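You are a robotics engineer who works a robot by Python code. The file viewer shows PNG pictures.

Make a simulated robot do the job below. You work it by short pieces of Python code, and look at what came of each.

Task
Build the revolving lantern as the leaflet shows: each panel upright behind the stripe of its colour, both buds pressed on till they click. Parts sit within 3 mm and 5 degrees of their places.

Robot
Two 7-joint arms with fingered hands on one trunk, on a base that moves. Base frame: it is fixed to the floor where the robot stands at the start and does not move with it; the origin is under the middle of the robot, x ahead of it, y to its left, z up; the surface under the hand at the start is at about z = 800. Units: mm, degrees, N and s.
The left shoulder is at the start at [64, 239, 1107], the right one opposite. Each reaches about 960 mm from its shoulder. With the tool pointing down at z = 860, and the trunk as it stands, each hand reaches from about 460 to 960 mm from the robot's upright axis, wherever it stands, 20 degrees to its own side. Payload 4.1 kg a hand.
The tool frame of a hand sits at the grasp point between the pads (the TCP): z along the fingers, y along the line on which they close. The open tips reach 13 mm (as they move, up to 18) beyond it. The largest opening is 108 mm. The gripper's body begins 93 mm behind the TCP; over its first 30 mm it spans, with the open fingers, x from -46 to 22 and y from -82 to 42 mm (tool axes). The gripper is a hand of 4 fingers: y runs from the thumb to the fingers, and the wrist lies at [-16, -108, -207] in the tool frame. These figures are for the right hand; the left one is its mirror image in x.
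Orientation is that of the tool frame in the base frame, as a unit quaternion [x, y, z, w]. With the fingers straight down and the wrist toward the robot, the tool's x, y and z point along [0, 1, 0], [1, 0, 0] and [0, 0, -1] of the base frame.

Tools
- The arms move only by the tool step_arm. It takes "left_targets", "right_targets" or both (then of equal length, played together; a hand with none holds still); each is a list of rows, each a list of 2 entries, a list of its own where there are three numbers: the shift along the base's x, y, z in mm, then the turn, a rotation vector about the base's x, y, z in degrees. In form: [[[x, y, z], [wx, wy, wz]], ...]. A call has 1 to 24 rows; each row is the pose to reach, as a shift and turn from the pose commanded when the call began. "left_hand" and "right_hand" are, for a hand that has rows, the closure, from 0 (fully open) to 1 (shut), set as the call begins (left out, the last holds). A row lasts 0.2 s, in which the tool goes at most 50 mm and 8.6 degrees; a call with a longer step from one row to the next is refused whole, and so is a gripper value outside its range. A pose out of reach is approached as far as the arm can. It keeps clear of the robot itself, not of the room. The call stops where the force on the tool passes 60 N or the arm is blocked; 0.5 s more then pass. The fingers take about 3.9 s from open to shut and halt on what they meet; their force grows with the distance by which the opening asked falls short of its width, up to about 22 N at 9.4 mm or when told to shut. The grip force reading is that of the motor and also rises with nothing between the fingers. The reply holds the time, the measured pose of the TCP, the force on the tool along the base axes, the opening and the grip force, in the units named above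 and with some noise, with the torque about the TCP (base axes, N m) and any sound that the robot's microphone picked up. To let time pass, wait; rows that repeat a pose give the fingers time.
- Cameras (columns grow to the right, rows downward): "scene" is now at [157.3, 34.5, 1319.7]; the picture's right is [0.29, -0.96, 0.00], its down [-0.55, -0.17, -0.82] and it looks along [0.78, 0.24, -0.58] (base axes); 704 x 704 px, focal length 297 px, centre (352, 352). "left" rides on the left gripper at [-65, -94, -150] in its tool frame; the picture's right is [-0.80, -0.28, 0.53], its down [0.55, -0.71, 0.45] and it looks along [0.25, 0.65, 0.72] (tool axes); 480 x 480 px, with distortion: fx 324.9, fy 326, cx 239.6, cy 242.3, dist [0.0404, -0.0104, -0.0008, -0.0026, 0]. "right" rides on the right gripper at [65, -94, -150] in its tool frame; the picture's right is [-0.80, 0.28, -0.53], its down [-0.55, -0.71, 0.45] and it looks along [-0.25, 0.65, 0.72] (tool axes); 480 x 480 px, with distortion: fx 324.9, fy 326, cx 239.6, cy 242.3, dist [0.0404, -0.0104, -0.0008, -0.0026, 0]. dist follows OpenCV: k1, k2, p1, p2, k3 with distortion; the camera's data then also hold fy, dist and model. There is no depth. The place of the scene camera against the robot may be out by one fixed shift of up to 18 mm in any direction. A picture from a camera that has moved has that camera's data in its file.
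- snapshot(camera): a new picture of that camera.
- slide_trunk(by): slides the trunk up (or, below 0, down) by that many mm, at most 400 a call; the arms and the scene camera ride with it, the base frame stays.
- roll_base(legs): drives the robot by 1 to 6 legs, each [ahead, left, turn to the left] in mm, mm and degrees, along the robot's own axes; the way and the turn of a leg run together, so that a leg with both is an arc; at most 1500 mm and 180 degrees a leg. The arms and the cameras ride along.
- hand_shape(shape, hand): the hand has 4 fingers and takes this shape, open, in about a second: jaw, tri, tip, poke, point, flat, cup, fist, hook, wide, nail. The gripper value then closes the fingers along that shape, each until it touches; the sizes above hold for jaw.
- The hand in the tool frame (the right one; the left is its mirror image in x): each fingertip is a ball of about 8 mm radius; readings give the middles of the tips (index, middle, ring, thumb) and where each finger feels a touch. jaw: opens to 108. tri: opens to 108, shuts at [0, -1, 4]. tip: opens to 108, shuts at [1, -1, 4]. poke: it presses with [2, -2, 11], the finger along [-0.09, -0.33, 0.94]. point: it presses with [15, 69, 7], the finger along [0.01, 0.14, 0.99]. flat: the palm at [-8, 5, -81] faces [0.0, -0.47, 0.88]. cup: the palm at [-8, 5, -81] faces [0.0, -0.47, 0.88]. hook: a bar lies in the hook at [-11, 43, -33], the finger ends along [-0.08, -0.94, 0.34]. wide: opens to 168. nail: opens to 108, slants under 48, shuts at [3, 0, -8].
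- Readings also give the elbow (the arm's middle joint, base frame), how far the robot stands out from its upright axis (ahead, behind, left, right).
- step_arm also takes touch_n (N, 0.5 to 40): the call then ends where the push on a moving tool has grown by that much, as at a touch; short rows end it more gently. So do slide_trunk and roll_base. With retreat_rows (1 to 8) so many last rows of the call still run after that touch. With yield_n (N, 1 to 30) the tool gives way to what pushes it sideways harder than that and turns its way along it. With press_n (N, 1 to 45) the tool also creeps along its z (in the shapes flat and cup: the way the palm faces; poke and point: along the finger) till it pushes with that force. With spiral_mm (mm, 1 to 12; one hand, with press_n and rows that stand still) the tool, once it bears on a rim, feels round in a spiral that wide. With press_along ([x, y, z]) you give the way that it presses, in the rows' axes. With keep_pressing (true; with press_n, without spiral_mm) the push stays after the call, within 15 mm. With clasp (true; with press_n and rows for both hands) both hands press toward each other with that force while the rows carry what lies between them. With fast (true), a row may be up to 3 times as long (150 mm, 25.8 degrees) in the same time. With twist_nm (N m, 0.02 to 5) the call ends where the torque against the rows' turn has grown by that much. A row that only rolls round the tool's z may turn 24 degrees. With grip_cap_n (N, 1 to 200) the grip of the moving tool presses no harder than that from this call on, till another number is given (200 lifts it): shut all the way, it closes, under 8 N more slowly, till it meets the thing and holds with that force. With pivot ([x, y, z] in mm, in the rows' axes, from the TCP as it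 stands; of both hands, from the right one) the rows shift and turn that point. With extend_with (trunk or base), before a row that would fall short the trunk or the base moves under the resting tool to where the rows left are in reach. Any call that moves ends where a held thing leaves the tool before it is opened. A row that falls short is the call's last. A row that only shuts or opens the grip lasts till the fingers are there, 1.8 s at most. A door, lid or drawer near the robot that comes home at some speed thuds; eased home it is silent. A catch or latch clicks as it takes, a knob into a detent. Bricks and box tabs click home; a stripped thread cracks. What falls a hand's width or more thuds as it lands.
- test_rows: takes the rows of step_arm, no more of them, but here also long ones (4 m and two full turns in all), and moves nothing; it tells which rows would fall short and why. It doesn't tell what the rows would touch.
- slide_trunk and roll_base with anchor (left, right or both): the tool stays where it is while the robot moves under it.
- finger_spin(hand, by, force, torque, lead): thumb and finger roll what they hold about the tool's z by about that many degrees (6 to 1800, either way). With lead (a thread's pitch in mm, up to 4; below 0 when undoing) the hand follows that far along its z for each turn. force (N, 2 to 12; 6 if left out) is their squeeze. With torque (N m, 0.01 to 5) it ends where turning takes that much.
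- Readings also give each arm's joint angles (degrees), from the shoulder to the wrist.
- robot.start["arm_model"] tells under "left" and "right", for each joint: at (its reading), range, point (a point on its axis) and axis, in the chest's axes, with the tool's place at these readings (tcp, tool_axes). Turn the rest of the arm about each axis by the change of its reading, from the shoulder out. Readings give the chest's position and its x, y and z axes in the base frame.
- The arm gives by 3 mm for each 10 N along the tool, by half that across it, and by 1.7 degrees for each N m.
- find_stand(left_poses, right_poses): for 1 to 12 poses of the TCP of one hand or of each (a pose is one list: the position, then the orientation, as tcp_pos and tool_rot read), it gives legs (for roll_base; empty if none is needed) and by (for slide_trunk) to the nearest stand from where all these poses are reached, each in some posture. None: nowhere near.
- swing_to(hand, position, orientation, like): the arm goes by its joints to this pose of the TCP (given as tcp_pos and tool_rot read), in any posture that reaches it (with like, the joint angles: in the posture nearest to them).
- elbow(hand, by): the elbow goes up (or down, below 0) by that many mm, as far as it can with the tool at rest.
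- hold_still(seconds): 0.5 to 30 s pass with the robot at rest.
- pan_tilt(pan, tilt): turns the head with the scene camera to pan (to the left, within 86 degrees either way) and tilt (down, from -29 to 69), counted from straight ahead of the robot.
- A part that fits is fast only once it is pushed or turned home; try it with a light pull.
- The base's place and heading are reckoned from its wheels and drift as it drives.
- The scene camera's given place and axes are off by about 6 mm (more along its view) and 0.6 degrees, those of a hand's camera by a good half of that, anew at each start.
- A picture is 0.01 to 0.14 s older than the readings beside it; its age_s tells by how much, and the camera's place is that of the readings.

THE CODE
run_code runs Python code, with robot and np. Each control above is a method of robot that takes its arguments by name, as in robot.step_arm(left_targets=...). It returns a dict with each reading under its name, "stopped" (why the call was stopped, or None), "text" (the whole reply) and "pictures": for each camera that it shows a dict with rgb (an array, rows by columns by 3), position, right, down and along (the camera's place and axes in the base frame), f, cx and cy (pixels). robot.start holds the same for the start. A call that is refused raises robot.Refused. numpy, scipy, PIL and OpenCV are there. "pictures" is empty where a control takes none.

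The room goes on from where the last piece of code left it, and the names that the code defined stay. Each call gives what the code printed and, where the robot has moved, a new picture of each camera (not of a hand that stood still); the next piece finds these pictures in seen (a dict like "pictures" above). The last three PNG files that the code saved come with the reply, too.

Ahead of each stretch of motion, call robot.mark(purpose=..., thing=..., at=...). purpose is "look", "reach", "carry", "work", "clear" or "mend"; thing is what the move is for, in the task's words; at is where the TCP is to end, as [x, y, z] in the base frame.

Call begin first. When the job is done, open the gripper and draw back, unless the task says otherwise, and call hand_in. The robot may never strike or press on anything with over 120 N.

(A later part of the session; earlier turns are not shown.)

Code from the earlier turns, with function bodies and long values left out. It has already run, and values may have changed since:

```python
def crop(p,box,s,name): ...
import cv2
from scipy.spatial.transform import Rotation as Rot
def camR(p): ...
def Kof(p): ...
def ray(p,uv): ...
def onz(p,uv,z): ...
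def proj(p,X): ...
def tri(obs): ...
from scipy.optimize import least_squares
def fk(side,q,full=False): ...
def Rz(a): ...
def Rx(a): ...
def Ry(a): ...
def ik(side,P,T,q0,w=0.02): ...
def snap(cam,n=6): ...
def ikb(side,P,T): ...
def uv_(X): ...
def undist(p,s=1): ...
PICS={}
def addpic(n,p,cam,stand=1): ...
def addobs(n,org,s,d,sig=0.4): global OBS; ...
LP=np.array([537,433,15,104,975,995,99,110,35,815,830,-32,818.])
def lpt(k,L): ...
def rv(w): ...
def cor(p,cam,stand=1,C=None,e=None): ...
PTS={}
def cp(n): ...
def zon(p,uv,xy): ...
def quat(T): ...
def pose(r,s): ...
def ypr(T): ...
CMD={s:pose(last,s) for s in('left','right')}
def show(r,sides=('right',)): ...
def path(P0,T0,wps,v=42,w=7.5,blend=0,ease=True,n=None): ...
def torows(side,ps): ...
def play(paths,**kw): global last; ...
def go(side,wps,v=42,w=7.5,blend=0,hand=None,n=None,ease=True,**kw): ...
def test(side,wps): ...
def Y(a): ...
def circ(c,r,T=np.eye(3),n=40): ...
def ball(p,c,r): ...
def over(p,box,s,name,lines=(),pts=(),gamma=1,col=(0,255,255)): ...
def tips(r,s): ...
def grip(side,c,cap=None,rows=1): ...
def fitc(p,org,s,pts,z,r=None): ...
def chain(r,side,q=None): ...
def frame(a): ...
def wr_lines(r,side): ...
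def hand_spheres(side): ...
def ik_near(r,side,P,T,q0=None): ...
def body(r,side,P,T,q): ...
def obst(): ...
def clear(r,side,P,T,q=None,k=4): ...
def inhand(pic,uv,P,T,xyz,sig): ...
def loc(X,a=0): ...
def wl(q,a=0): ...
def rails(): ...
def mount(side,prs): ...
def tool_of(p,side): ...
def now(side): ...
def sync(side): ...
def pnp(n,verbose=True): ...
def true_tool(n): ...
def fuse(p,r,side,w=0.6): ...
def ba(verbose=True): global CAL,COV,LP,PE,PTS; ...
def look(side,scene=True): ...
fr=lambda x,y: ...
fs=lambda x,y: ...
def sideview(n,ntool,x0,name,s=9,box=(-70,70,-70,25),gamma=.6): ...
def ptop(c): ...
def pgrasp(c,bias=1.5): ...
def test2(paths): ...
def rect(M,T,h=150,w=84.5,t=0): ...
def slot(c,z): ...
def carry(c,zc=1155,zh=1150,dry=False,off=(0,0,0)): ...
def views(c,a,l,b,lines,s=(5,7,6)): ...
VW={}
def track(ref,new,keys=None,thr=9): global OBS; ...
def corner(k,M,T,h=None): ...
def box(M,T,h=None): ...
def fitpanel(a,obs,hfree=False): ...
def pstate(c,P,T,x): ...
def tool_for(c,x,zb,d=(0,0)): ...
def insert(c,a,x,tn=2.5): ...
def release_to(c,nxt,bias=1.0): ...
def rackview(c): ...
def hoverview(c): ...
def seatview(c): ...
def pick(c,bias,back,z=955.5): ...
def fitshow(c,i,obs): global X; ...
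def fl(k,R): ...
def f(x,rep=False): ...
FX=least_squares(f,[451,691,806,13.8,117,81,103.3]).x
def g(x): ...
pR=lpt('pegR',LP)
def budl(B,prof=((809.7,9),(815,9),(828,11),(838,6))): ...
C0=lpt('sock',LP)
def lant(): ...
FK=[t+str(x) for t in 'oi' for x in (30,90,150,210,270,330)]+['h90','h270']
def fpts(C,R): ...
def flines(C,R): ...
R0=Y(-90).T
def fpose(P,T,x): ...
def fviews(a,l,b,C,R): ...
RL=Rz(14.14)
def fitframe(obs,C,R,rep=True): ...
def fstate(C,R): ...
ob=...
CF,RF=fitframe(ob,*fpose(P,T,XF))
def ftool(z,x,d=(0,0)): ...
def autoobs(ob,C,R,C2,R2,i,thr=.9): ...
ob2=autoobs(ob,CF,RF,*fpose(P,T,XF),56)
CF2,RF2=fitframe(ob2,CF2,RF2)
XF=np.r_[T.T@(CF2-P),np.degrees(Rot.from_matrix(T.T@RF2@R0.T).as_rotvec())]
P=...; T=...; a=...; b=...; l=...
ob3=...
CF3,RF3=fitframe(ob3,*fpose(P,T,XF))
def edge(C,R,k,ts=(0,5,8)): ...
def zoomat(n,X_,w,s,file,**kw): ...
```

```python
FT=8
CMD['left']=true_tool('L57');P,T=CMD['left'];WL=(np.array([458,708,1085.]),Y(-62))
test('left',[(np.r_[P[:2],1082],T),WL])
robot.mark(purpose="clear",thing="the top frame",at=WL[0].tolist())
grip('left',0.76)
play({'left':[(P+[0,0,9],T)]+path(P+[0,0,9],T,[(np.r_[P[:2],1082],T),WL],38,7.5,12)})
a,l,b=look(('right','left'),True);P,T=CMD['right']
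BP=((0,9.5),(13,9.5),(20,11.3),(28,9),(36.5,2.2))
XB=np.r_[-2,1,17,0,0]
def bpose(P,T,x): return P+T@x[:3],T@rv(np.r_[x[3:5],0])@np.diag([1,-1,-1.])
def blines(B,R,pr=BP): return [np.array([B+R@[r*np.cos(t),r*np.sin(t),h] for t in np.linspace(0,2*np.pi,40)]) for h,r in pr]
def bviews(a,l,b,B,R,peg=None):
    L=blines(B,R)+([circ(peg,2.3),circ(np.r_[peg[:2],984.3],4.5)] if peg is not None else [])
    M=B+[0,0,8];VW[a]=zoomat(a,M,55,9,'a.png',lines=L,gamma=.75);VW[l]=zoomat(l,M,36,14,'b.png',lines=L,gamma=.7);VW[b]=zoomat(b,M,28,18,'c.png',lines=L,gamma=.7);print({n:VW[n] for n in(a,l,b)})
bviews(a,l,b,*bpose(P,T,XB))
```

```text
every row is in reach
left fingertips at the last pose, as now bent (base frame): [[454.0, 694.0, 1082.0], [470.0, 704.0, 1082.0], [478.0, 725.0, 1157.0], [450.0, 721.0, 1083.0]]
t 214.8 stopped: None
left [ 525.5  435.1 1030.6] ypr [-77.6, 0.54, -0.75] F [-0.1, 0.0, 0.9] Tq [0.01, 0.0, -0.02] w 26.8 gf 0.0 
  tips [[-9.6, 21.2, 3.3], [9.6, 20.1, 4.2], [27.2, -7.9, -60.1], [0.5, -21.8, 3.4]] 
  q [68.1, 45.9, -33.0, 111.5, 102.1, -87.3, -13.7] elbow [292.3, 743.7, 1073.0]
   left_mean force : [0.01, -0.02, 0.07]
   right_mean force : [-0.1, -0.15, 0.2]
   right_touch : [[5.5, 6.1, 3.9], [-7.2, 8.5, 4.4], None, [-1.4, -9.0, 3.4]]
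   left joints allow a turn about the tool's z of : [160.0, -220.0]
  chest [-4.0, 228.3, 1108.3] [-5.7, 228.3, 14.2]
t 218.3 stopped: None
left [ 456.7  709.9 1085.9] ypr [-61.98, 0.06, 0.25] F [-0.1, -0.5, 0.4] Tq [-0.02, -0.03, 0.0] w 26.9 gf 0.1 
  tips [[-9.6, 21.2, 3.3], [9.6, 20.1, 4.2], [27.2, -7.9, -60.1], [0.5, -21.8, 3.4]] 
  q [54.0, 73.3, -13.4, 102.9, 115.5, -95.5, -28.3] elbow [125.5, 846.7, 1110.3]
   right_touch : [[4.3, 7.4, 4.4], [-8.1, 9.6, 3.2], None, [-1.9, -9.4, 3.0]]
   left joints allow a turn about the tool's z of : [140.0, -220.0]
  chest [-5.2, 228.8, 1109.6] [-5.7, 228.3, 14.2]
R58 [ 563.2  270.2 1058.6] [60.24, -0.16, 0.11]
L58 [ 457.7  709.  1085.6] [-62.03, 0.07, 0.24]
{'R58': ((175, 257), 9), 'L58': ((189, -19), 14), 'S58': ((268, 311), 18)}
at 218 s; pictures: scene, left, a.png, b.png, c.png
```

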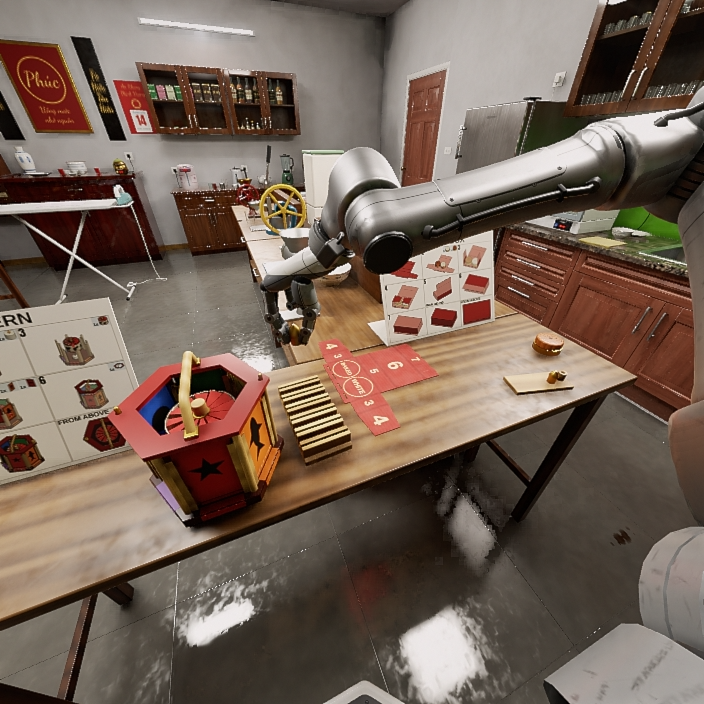

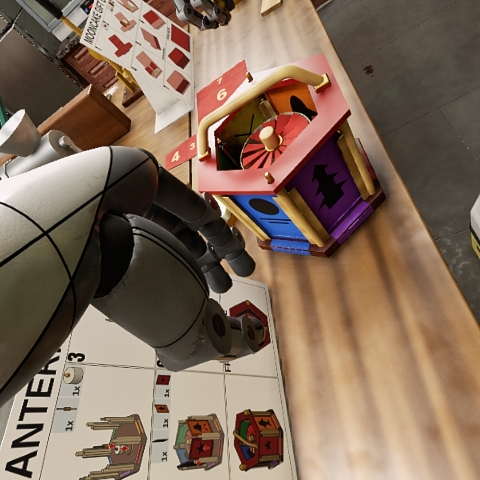

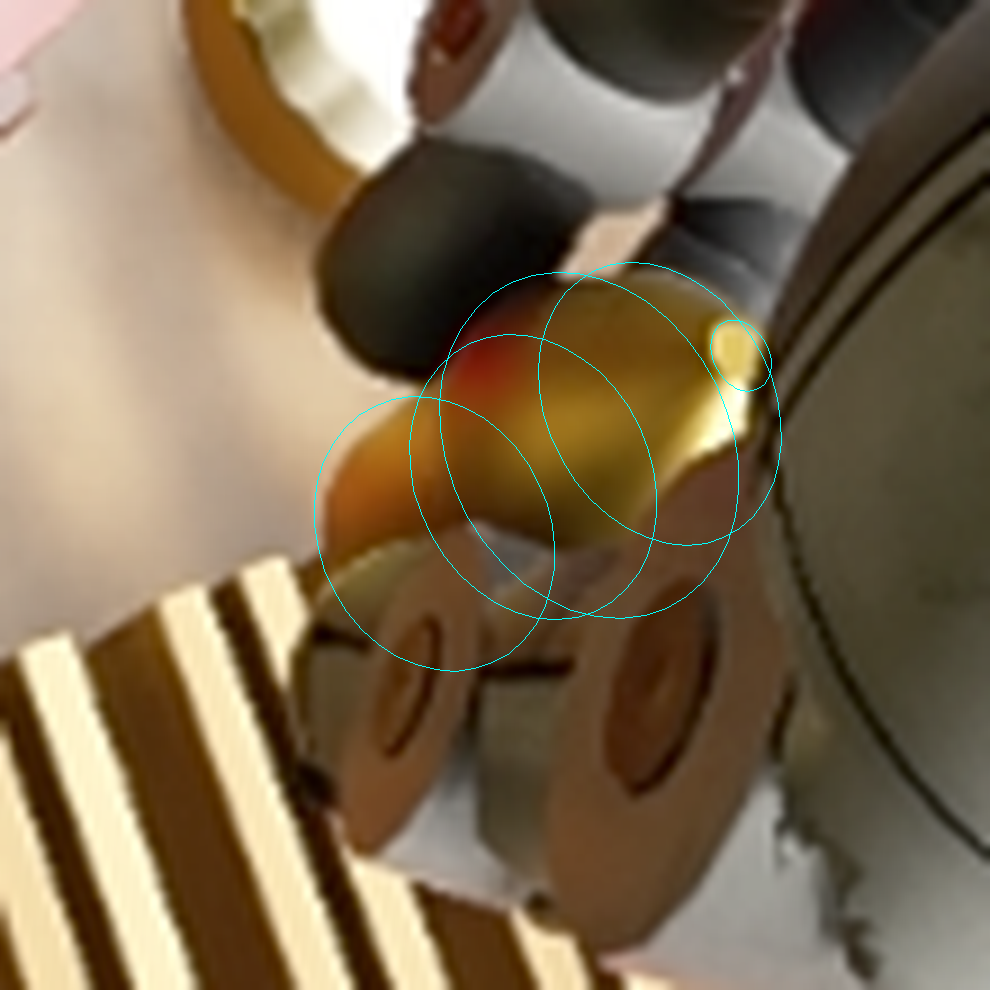

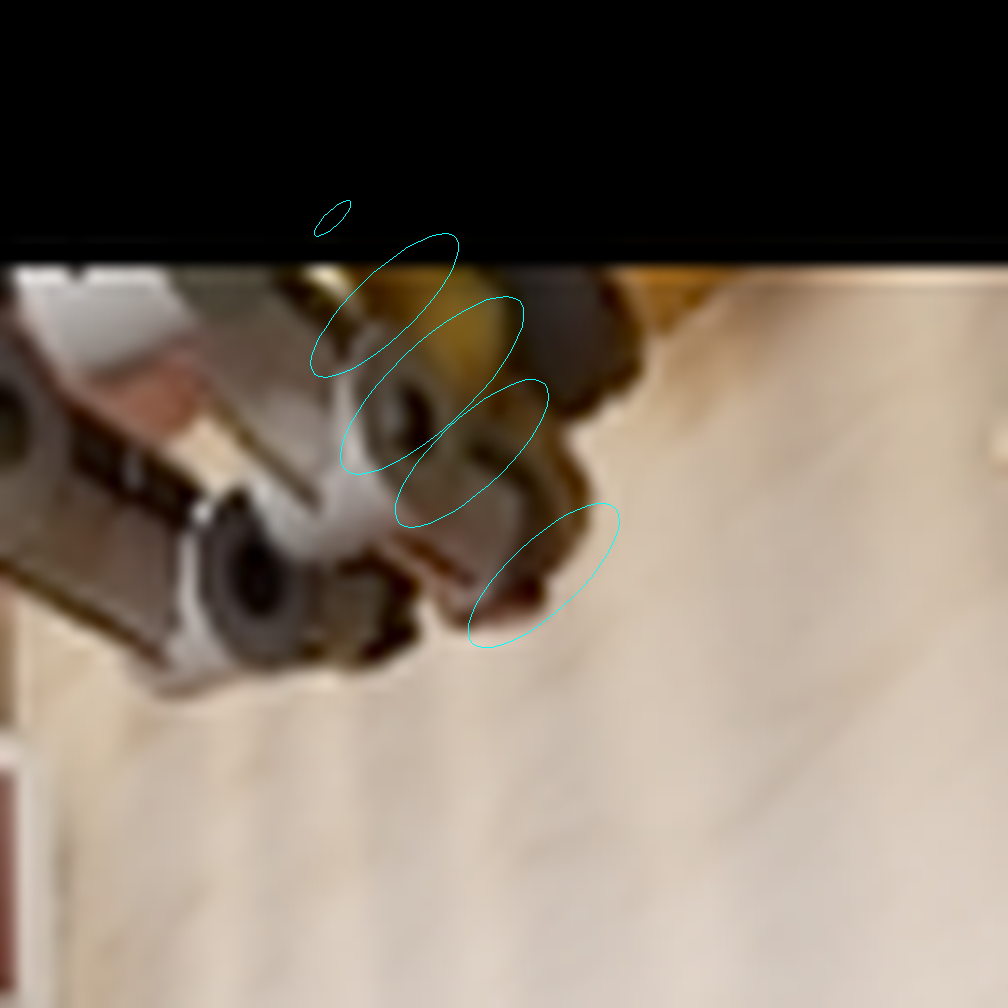

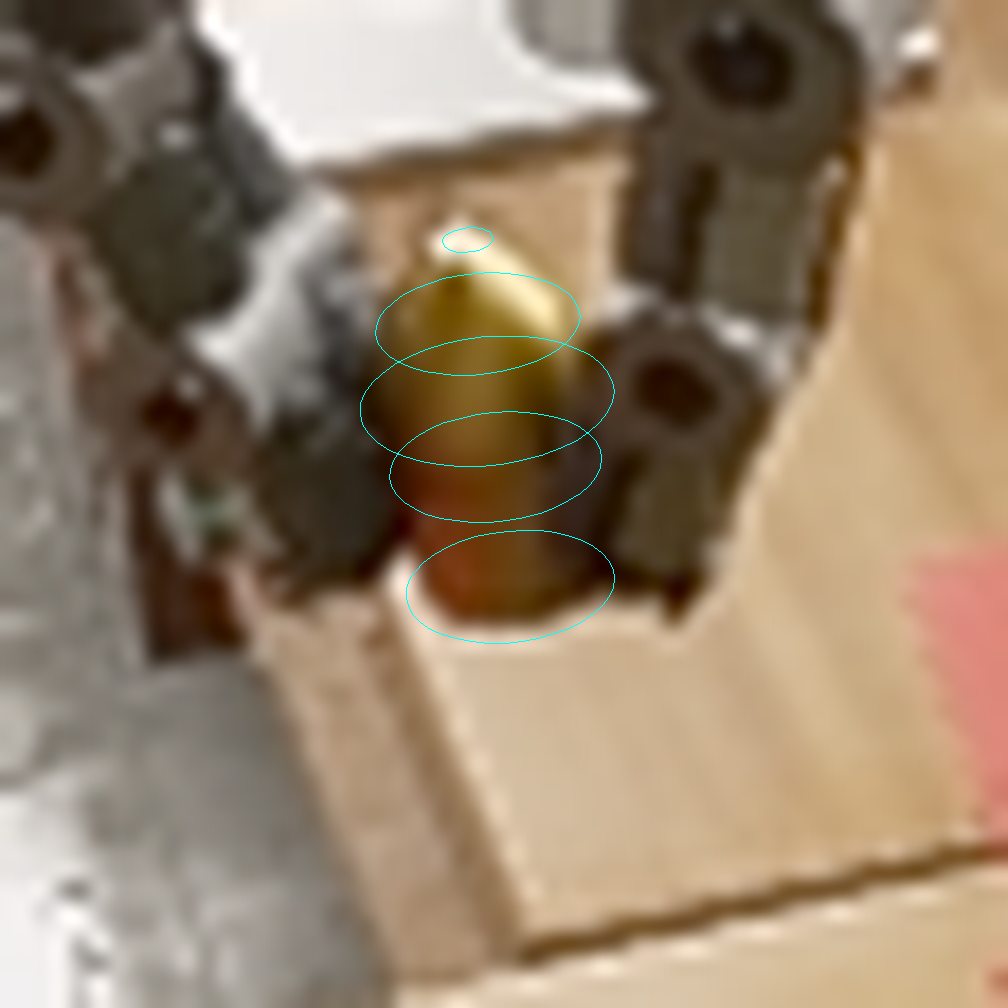

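```python
XB=np.r_[-2,.6,16,0,0]
for i,f_ in ((55,'a.png'),(57,'b.png')):
    B,R=bpose(*true_tool('R%d'%i),XB);print(zoomat('L%d'%i,B+[0,0,15],32,15,f_,lines=blines(B,R),gamma=.7))
B,R=bpose(*true_tool('R57'),XB);print(zoomat('S57',B+[0,0,15],24,20,'c.png',lines=blines(B,R),gamma=.7))
```

```text
((157, 118), 15)
((127, 95), 15)
((272, 311), 20)
at 218 s; pictures: a.png, b.png, c.png
```

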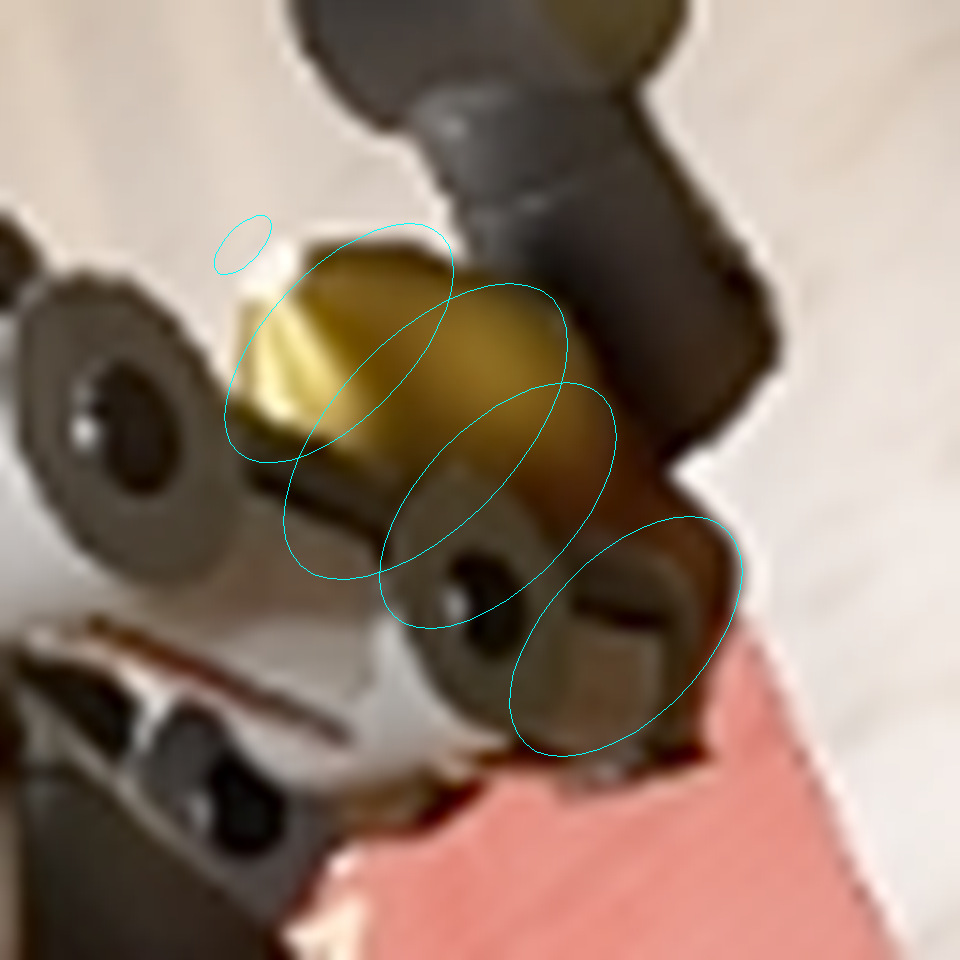

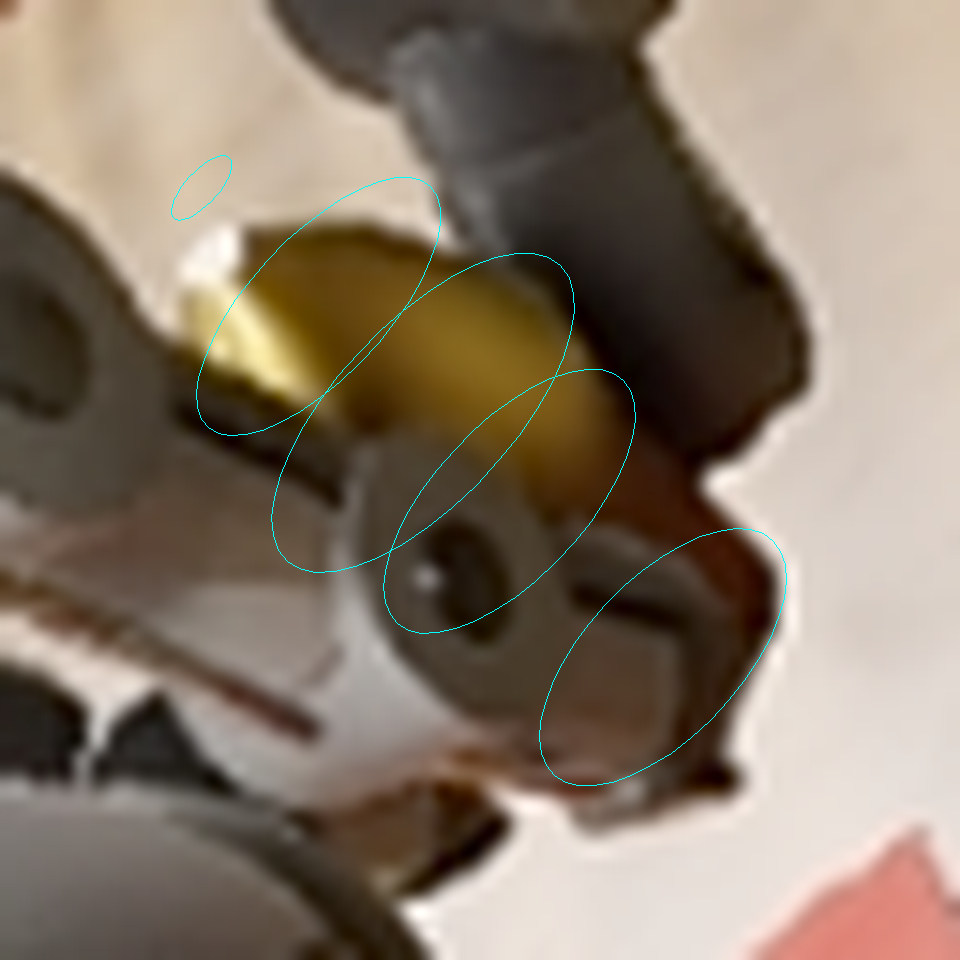

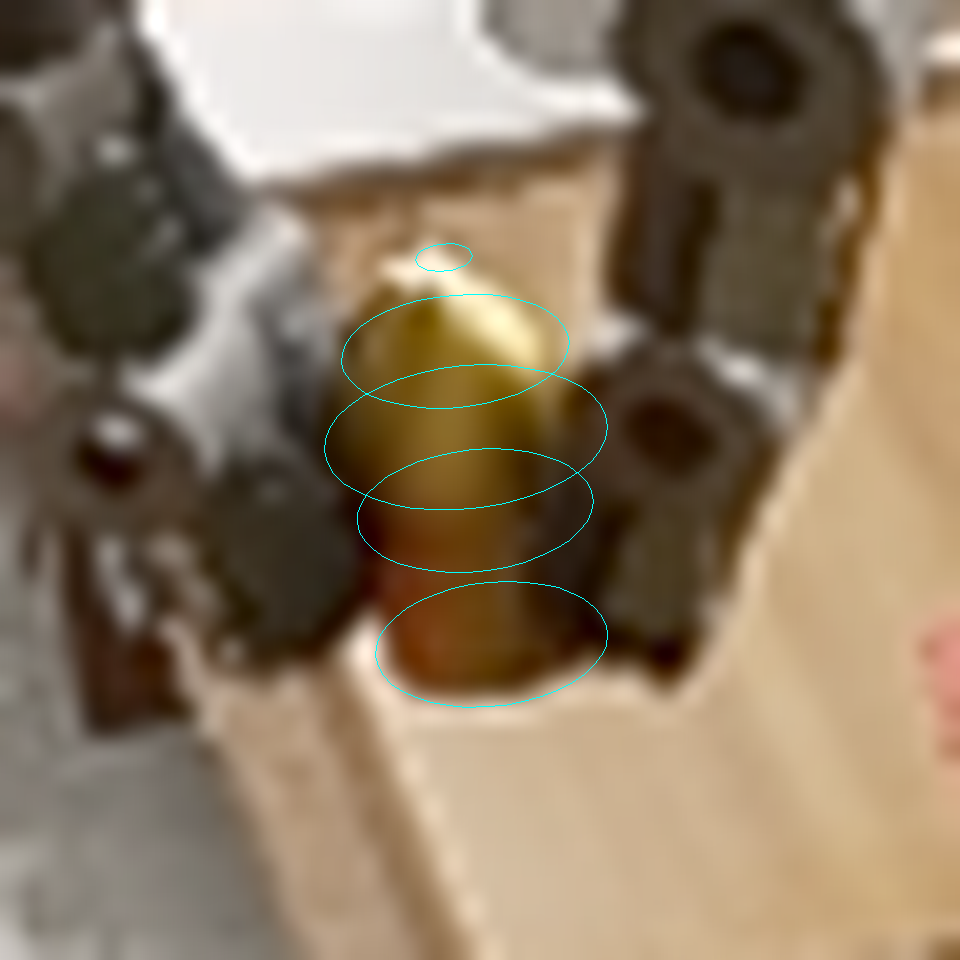

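```python
def rimd(c,B,R,r,uv):
    t=np.linspace(0,2*np.pi,181);Q=proj(c,B+(R@np.c_[r*np.cos(t),r*np.sin(t),0*t].T).T);D=np.diff(Q,axis=0)
    s=np.clip(((uv-Q[:-1])*D).sum(1)/(D*D).sum(1),0,1);E=uv-Q[:-1]-s[:,None]*D;j=np.argmin((E*E).sum(1))
    return np.linalg.norm(E[j])*np.sign(E[j]@(Q[j]-Q.mean(0)))
def fitbud(obs,x0,sg=(1.5,1.5,1.5,4,4,1.5,.3)):
    cs={n:cp(n) for n in obs};tt={n:true_tool('R'+n[1:]) for n in obs}
    def f(x,rep=False):
        o=[(x-x0)/np.array(sg)]
        for n,(org,s,d) in obs.items():
            B,R=bpose(*tt[n],x);c=cs[n];w=.4 if n[0]=='R' else .8;px=lambda uv:np.array(org)+np.array(uv)/s;e=[]
            if 'tip' in d: e+=list(proj(c,B+R@[0,0,x[5]])[0]-px(d['tip']))
            e+=[rimd(c,B,R,x[6],px(uv)) for uv in d.get('rim',[])]
            for uv in d.get('side',[]):
                ray=np.ravel(onz(c,px(uv),B[2]))-c['position'];nn=np.cross(ray,R[:,2]);nn/=np.linalg.norm(nn);e.append((abs(nn@(B-c['position']))-x[6])*c['f']/np.linalg.norm(ray))
            if rep: print(n,np.array(e))
            o.append(np.array(e)/w)
        return np.concatenate(o)
    s=least_squares(f,x0+1e-3);f(s.x,True);print('bud in hand',np.round(s.x,2).tolist(),'sd',np.round(np.sqrt(np.diag(np.linalg.inv(s.jac.T@s.jac))),2).tolist());return s.x
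XB=fitbud({'R58':((175,257),9,dict(tip=(733,352),rim=[(322,530),(330,480),(355,440)],side=[(400,405)])),
'L55':((157,118),15,dict(tip=(270,272),rim=[(735,590),(722,640)],side=[(700,500)])),
'L57':((127,95),15,dict(tip=(212,260),rim=[(781,595),(762,655)],side=[(735,520)])),
'S57':((272,311),20,dict(tip=(428,268),rim=[(385,655),(430,690),(490,692),(550,680)])),
'S58':((268,311),18,dict(tip=(462,243),rim=[(425,600),(480,624),(550,615)]))},np.r_[-2,.8,16.5,0,0,36,9.4])
```

```text
R58 [ 0.1 -0.   0.3  0.  -0.1 -0.1]
L55 [-0.7  1.1 -0.1  0.1  0.2]
L57 [ 0.7 -1.4 -0.   0.1 -0.6]
S57 [ 0.3  0.5  0.1 -0.5 -0.7 -0.6]
S58 [-0.   0.4 -0.2 -0.5 -0.6]
bud in hand [-2.49, 0.14, 16.26, 2.89, -0.63, 34.52, 9.31] sd [0.39, 0.37, 0.4, 0.81, 0.78, 0.49, 0.28]
at 218 s; pictures: none, as the robot has not moved
```

```python
def btool(peg,z,x,yaw):
    T=Y(yaw)@rv(np.r_[x[3:5],0]).T;return np.r_[peg[:2],z]-T@x[:3],T
robot.mark(purpose="carry",thing="the first bud",at=btool(pR,984.3,XB,60)[0].tolist())
play({'right':path(*CMD['right'],[btool(pR,1032,XB,60),btool(pR,1018,XB,60)],22,7.5,8)},grip_cap_n=12)
a,l,b=look(('right','left'),True);P,T=CMD['right'];B,R=bpose(P,T,XB);print(B-pR,R[:,2])
BP=((0,9.3),(20,11.2),(34.5,2.2))
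def blines(B,R): return [np.array([B+R@[r*np.cos(t),r*np.sin(t),h] for t in np.linspace(0,2*np.pi,40)]) for h,r in BP]
bviews(a,l,b,B,R,pR)
```

```text
t 219.8 stopped: None
right [ 546.8  337.4 1035. ] ypr [60.19, -2.55, 0.68] F [0.2, 0.4, -0.6] Tq [-0.03, 0.0, -0.02] w 10.7 gf 12.4 
  tips [[9.7, 11.0, 3.9], [-8.8, 14.4, 4.0], [-27.1, -3.5, -71.7], [0.5, -13.7, 3.1]] 
  q [108.5, 62.6, -94.1, 129.1, 74.5, -42.9, 55.8] elbow [454.9, -115.7, 1298.6]
   right_touch : [[5.1, 7.2, 3.4], [-7.3, 8.8, 4.8], None, [-0.9, -9.1, 2.8]]
   right joints allow a turn about the tool's z of : [170.0, -210.0]
  chest [-5.3, 229.0, 1109.6] [-5.7, 228.3, 14.2]
R59 [ 546.2  336.5 1034.8] [60.25, -2.59, 0.67]
L59 [ 457.7  706.5 1085.5] [-62.02, 0.04, 0.28]
[-1.2  0.9 23.3] [0. 0. 1.]
{'R59': ((176, 258), 9), 'L59': ((201, 20), 14), 'S59': ((228, 332), 18)}
at 220 s; pictures: scene, right, a.png, b.png, c.png
```

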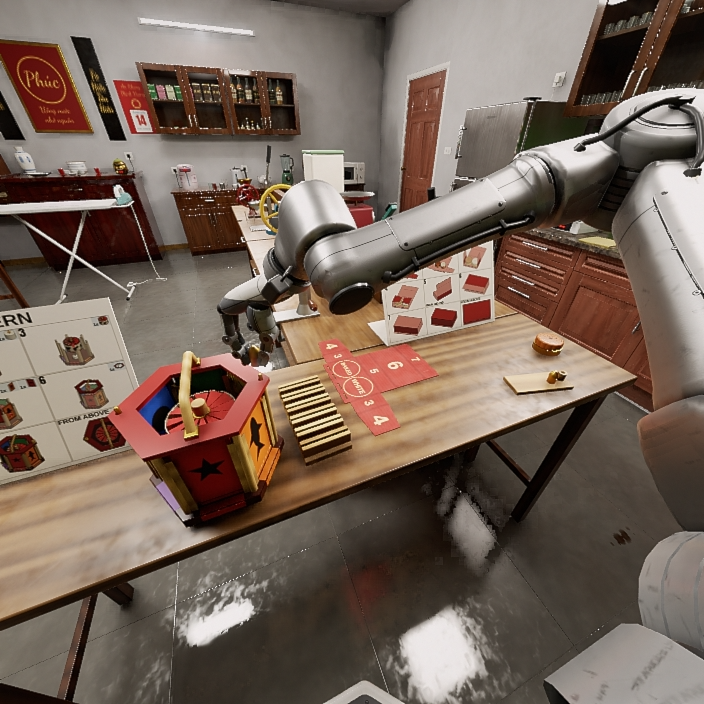

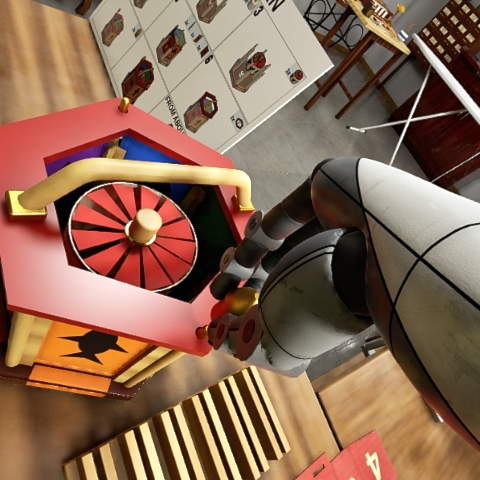

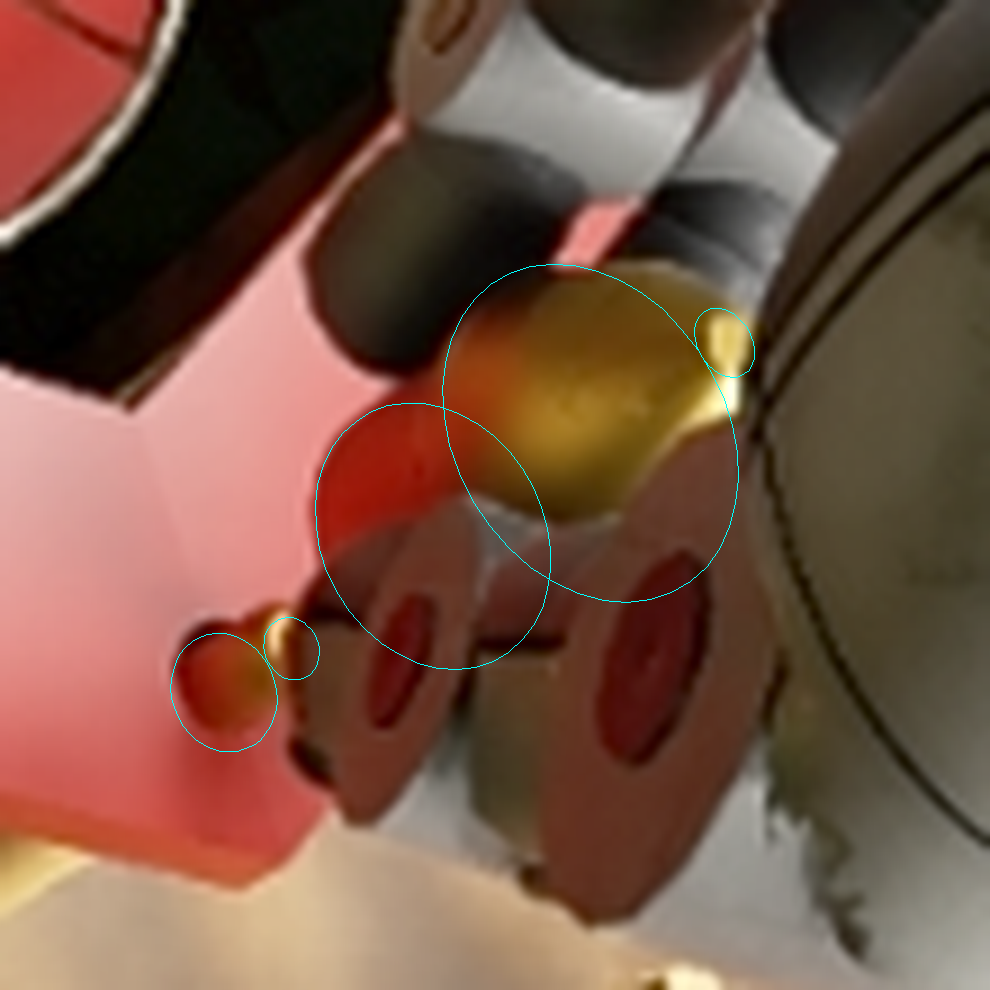

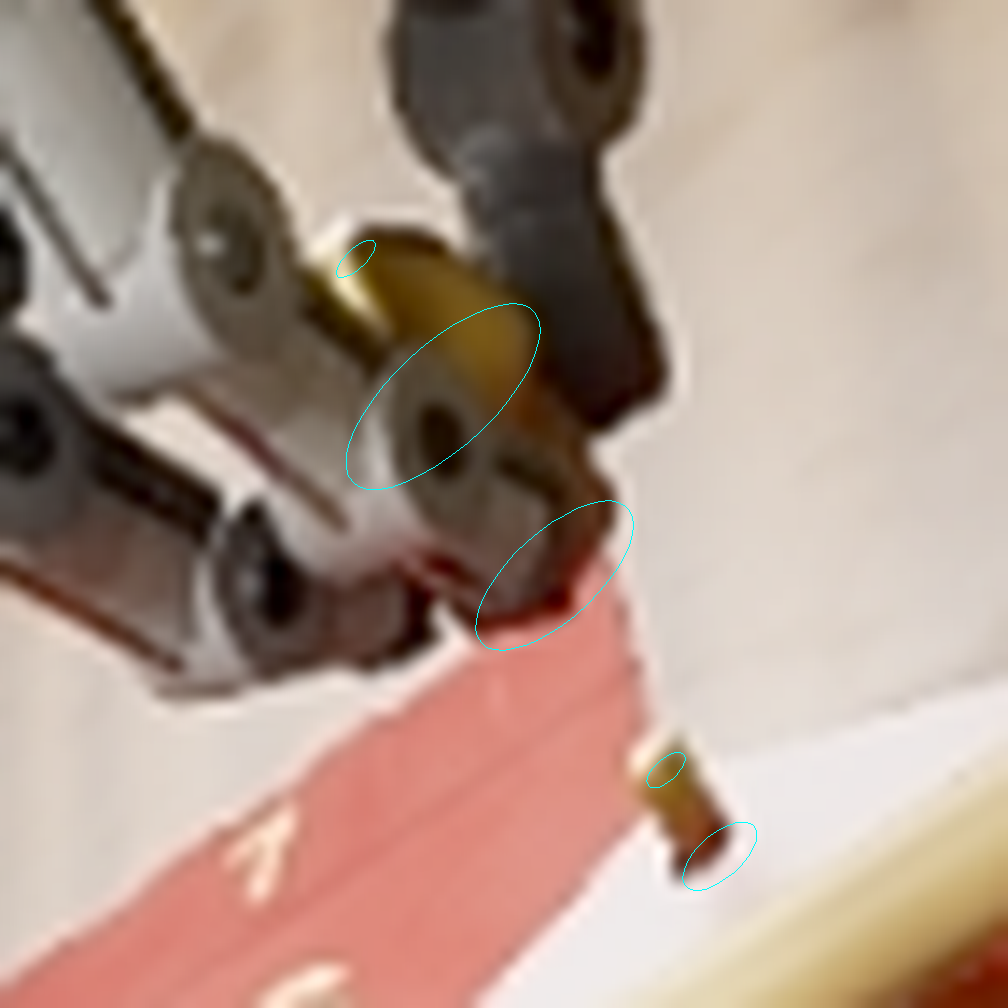

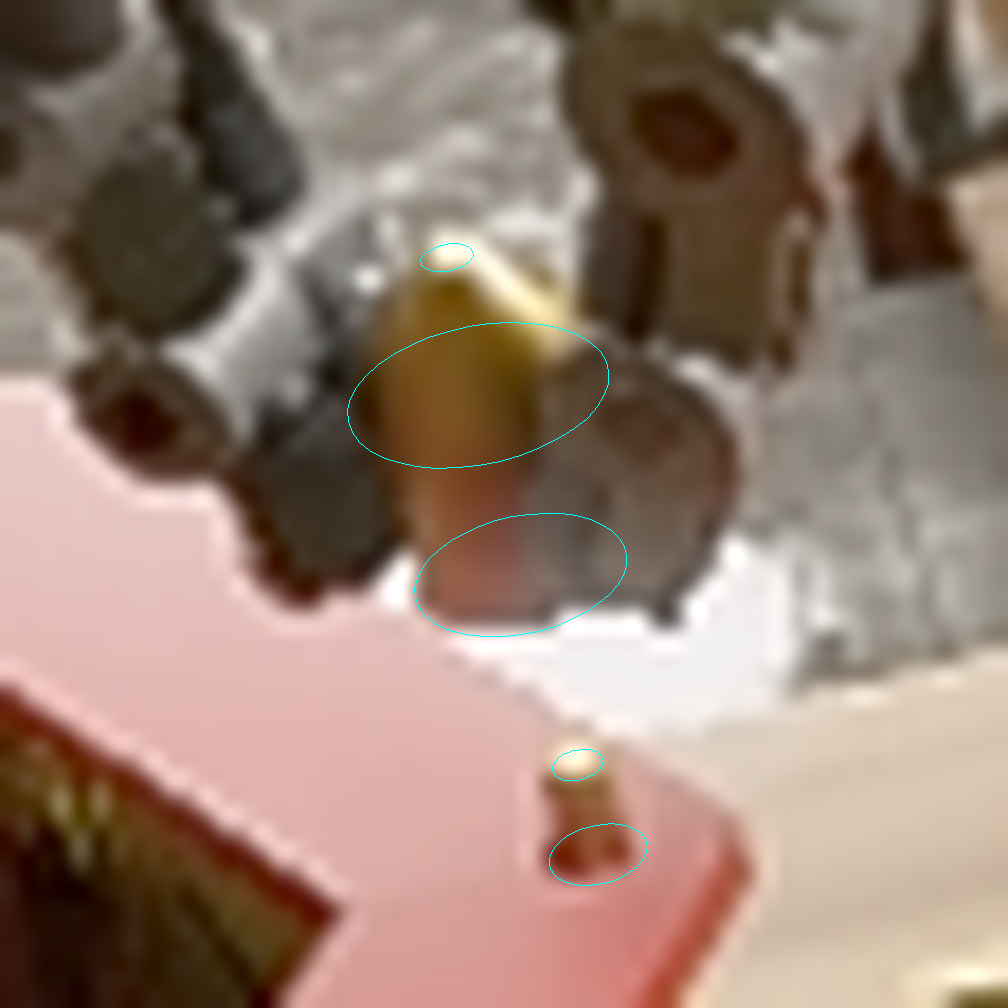

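```python
P,T=true_tool('R59');CMD['right']=(P+[.5,-.3,0],T)
play({'right':[btool(pR,z,XB,60) for z in (1013,1006,1001,998,996,994.5,993,991.5,990,988.5,987,985.5,984.3,983.3)]},touch_n=3)
a,l,b=look(('right','left'),True);P,T=CMD['right'];B,R=bpose(P,T,XB);print(B-pR,R[:,2]);bviews(a,l,b,B,R,pR)
```

```text
t 223.4 stopped: stopped in row 14 (right hand): the force on the tool changed by as much as was asked; the commanded pose now lies on the row's line, as far along as the tool got
right [ 547.9  336.9 1000.8] ypr [59.83, -3.19, 0.5] F [-1.6, 0.9, -0.5] Tq [-0.01, 0.06, -0.03] w 9.9 gf 12.3 
  tips [[9.7, 11.0, 3.9], [-8.8, 14.4, 4.0], [-27.1, -3.5, -71.7], [0.5, -13.7, 3.1]] 
  q [103.5, 61.8, -94.7, 130.3, 65.5, -42.9, 60.4] elbow [465.9, -114.0, 1271.6]
   right_touch : [[5.2, 6.4, 3.7], [-8.5, 9.0, 3.0], None, [-1.1, -8.8, 3.4]]
   right joints allow a turn about the tool's z of : [160.0, -210.0]
   heard : snap
   stopped in row 14 (right hand) : the force on the tool changed by as much as was asked; the commanded pose now lies on the row's line, as far along as the tool got
  chest [-5.6, 229.1, 1109.5] [-5.7, 228.3, 14.2]
R60 [ 546.7  336.4 1000.7] [59.84, -3.16, 0.5]
L60 [ 457.8  706.5 1085.5] [-62.02, 0.03, 0.28]
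[ -0.5   0.9 -10.8] [-0. -0.  1.]
{'R60': ((176, 258), 9), 'L60': ((214, 41), 14), 'S60': ((232, 348), 18)}
at 223 s; pictures: scene, right, a.png, b.png, c.png
```

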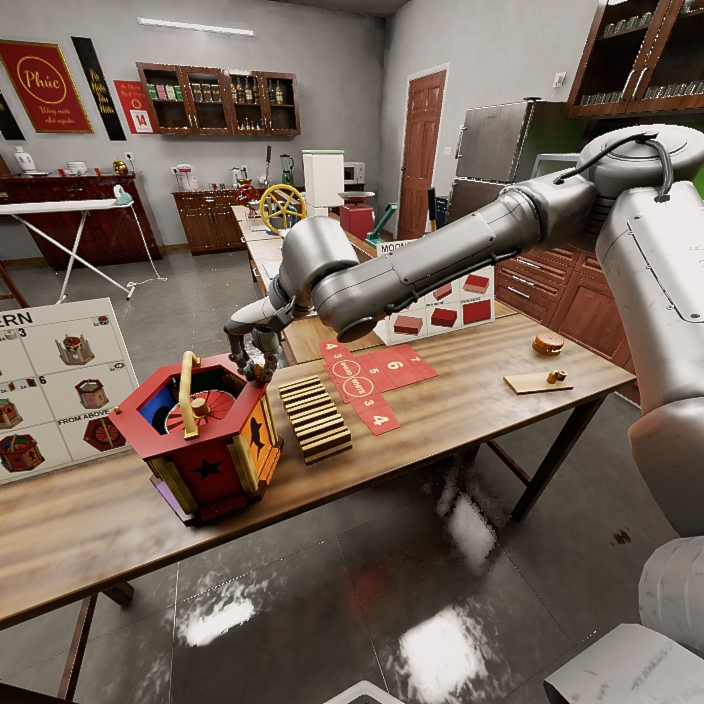

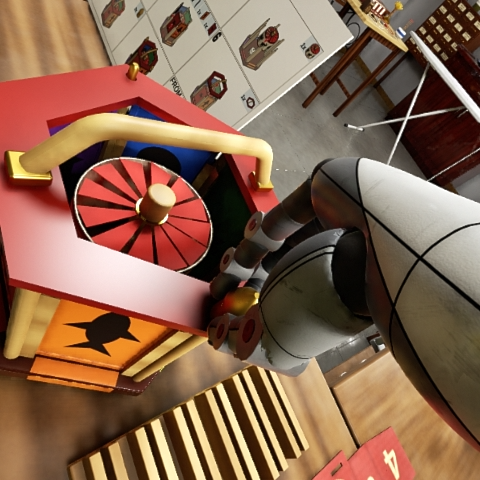

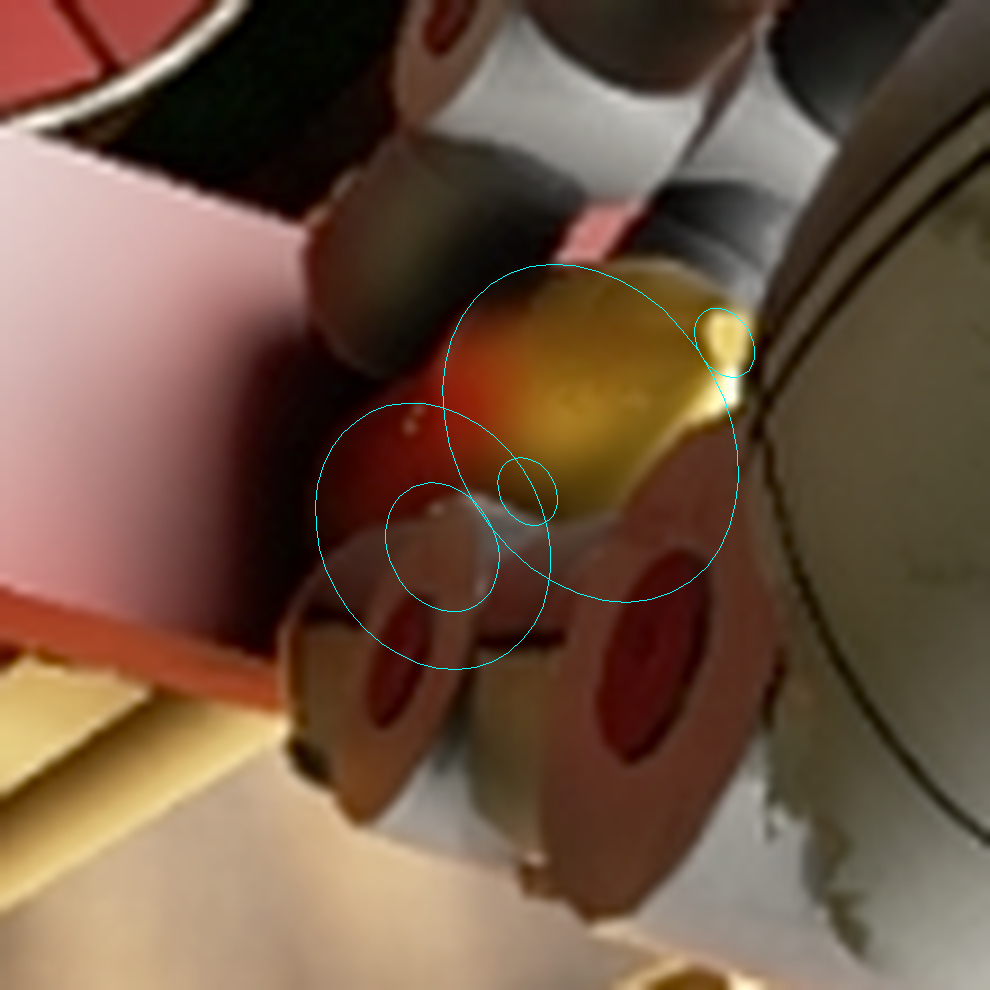

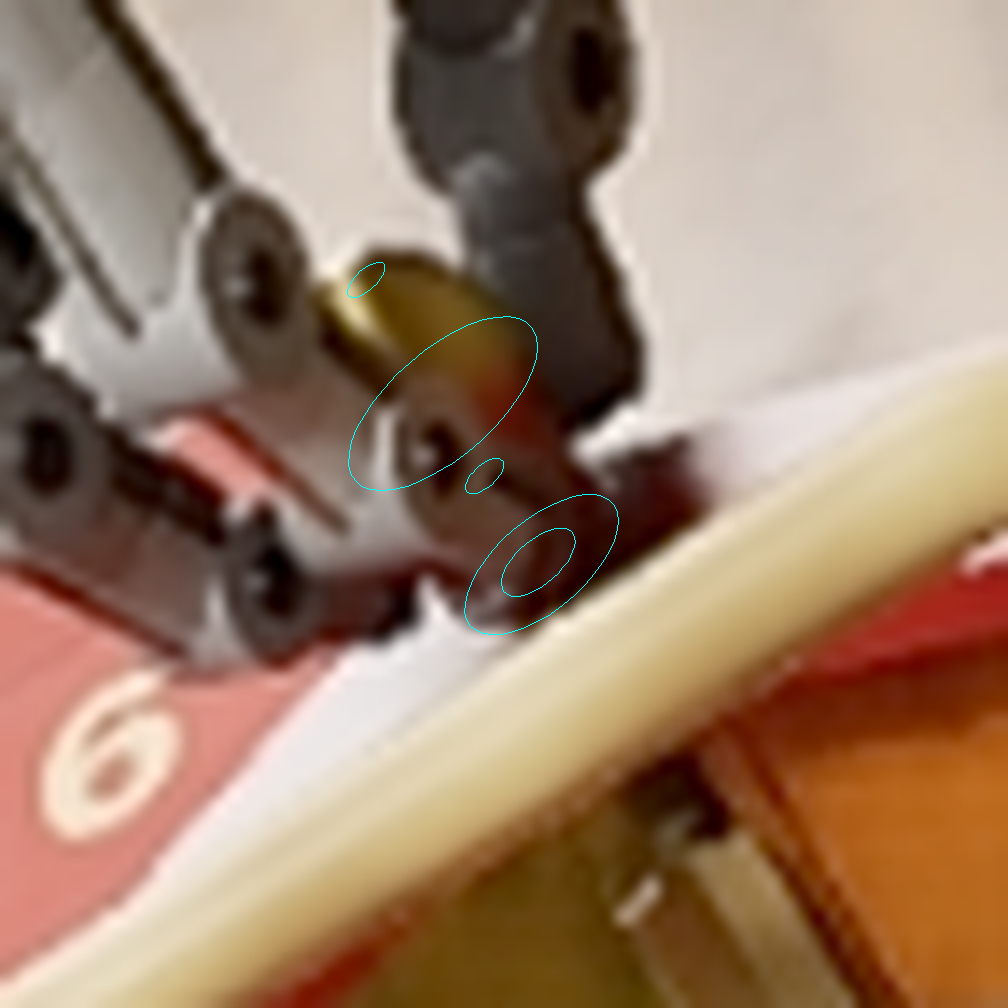

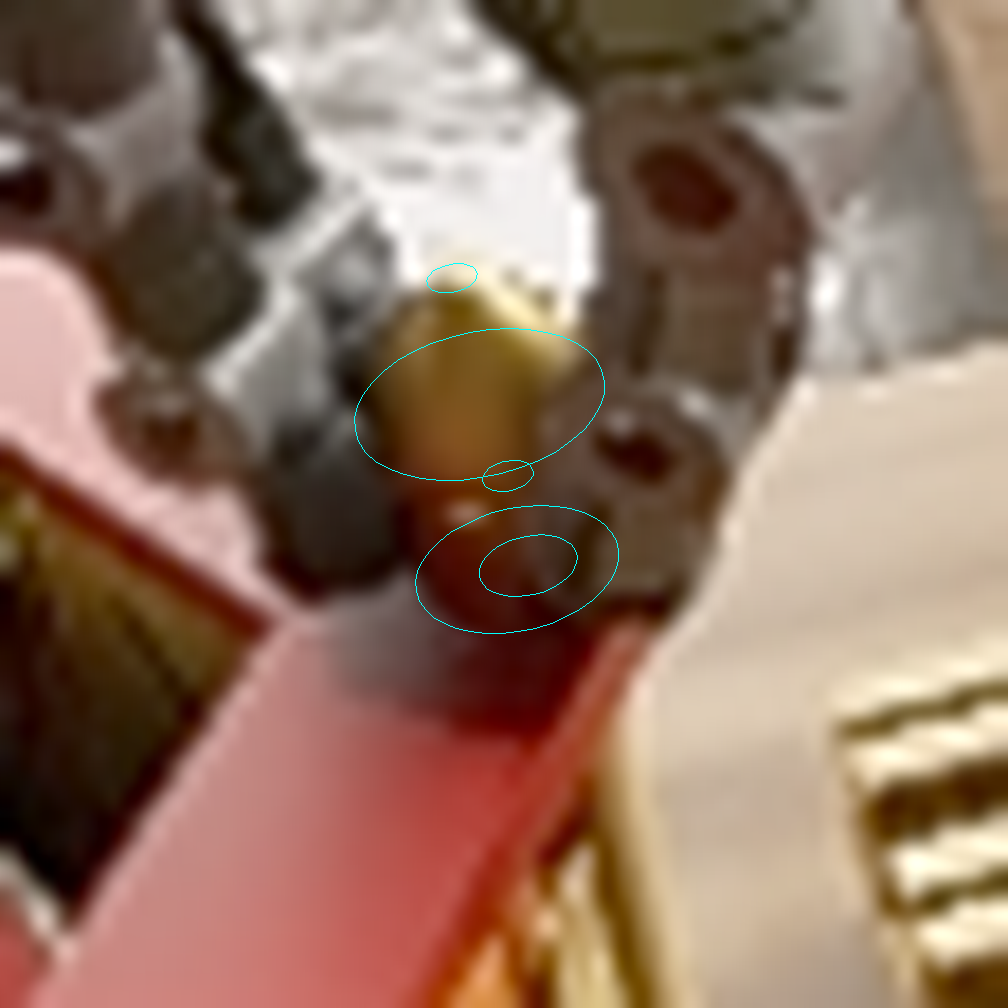

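```python
P,T=CMD['right'];robot.mark(purpose="work",thing="the first bud",at=P.tolist())
play({'right':[(P+[0,0,z],T) for z in (.3,.6,.9,1.2,1.5,1.8,2.1)]},touch_n=1.5)
a,l,b=look(('right','left'),True);P,T=CMD['right'];B,R=bpose(P,T,XB);print(B-pR,R[:,2])
def drumview(n,bx,s,f): over(cp(n),bx,s,f,[circ(np.r_[C0[:2],943.7],54.3),circ(np.r_[C0[:2],966],11)]+flines(np.r_[C0[:2],984.3],RL)[:4])
drumview(a,(0,40,300,400),3.3,'a.png');drumview(l,(180,40,400,270),5,'b.png')
```

```text
t 224.9 stopped: stopped in row 5 (right hand): the force on the tool changed by as much as was asked; the commanded pose now lies on the row's line, as far along as the tool got
right [ 548.   337.  1000.8] ypr [59.72, -3.19, 0.51] F [-3.1, 0.2, 0.0] Tq [-0.05, 0.02, -0.04] w 9.9 gf 11.8 
  tips [[9.7, 11.0, 3.9], [-8.8, 14.4, 4.0], [-27.1, -3.5, -71.7], [0.5, -13.7, 3.1]] 
  q [103.5, 61.7, -94.6, 130.2, 65.6, -43.0, 60.4] elbow [465.9, -114.0, 1271.6]
   right_touch : [[4.6, 7.2, 4.1], [-6.9, 9.1, 3.4], None, [-0.7, -9.4, 3.0]]
   right joints allow a turn about the tool's z of : [160.0, -210.0]
   stopped in row 5 (right hand) : the force on the tool changed by as much as was asked; the commanded pose now lies on the row's line, as far along as the tool got
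  chest [-5.6, 229.0, 1109.6] [-5.7, 228.3, 14.2]
R61 [ 546.8  336.5 1000.7] [59.76, -3.15, 0.5]
L61 [ 457.7  706.5 1085.5] [-62.02, 0.03, 0.28]
[ -0.4   1.  -10.8] [-0. -0.  1.]
at 225 s; pictures: scene, a.png, b.png
```

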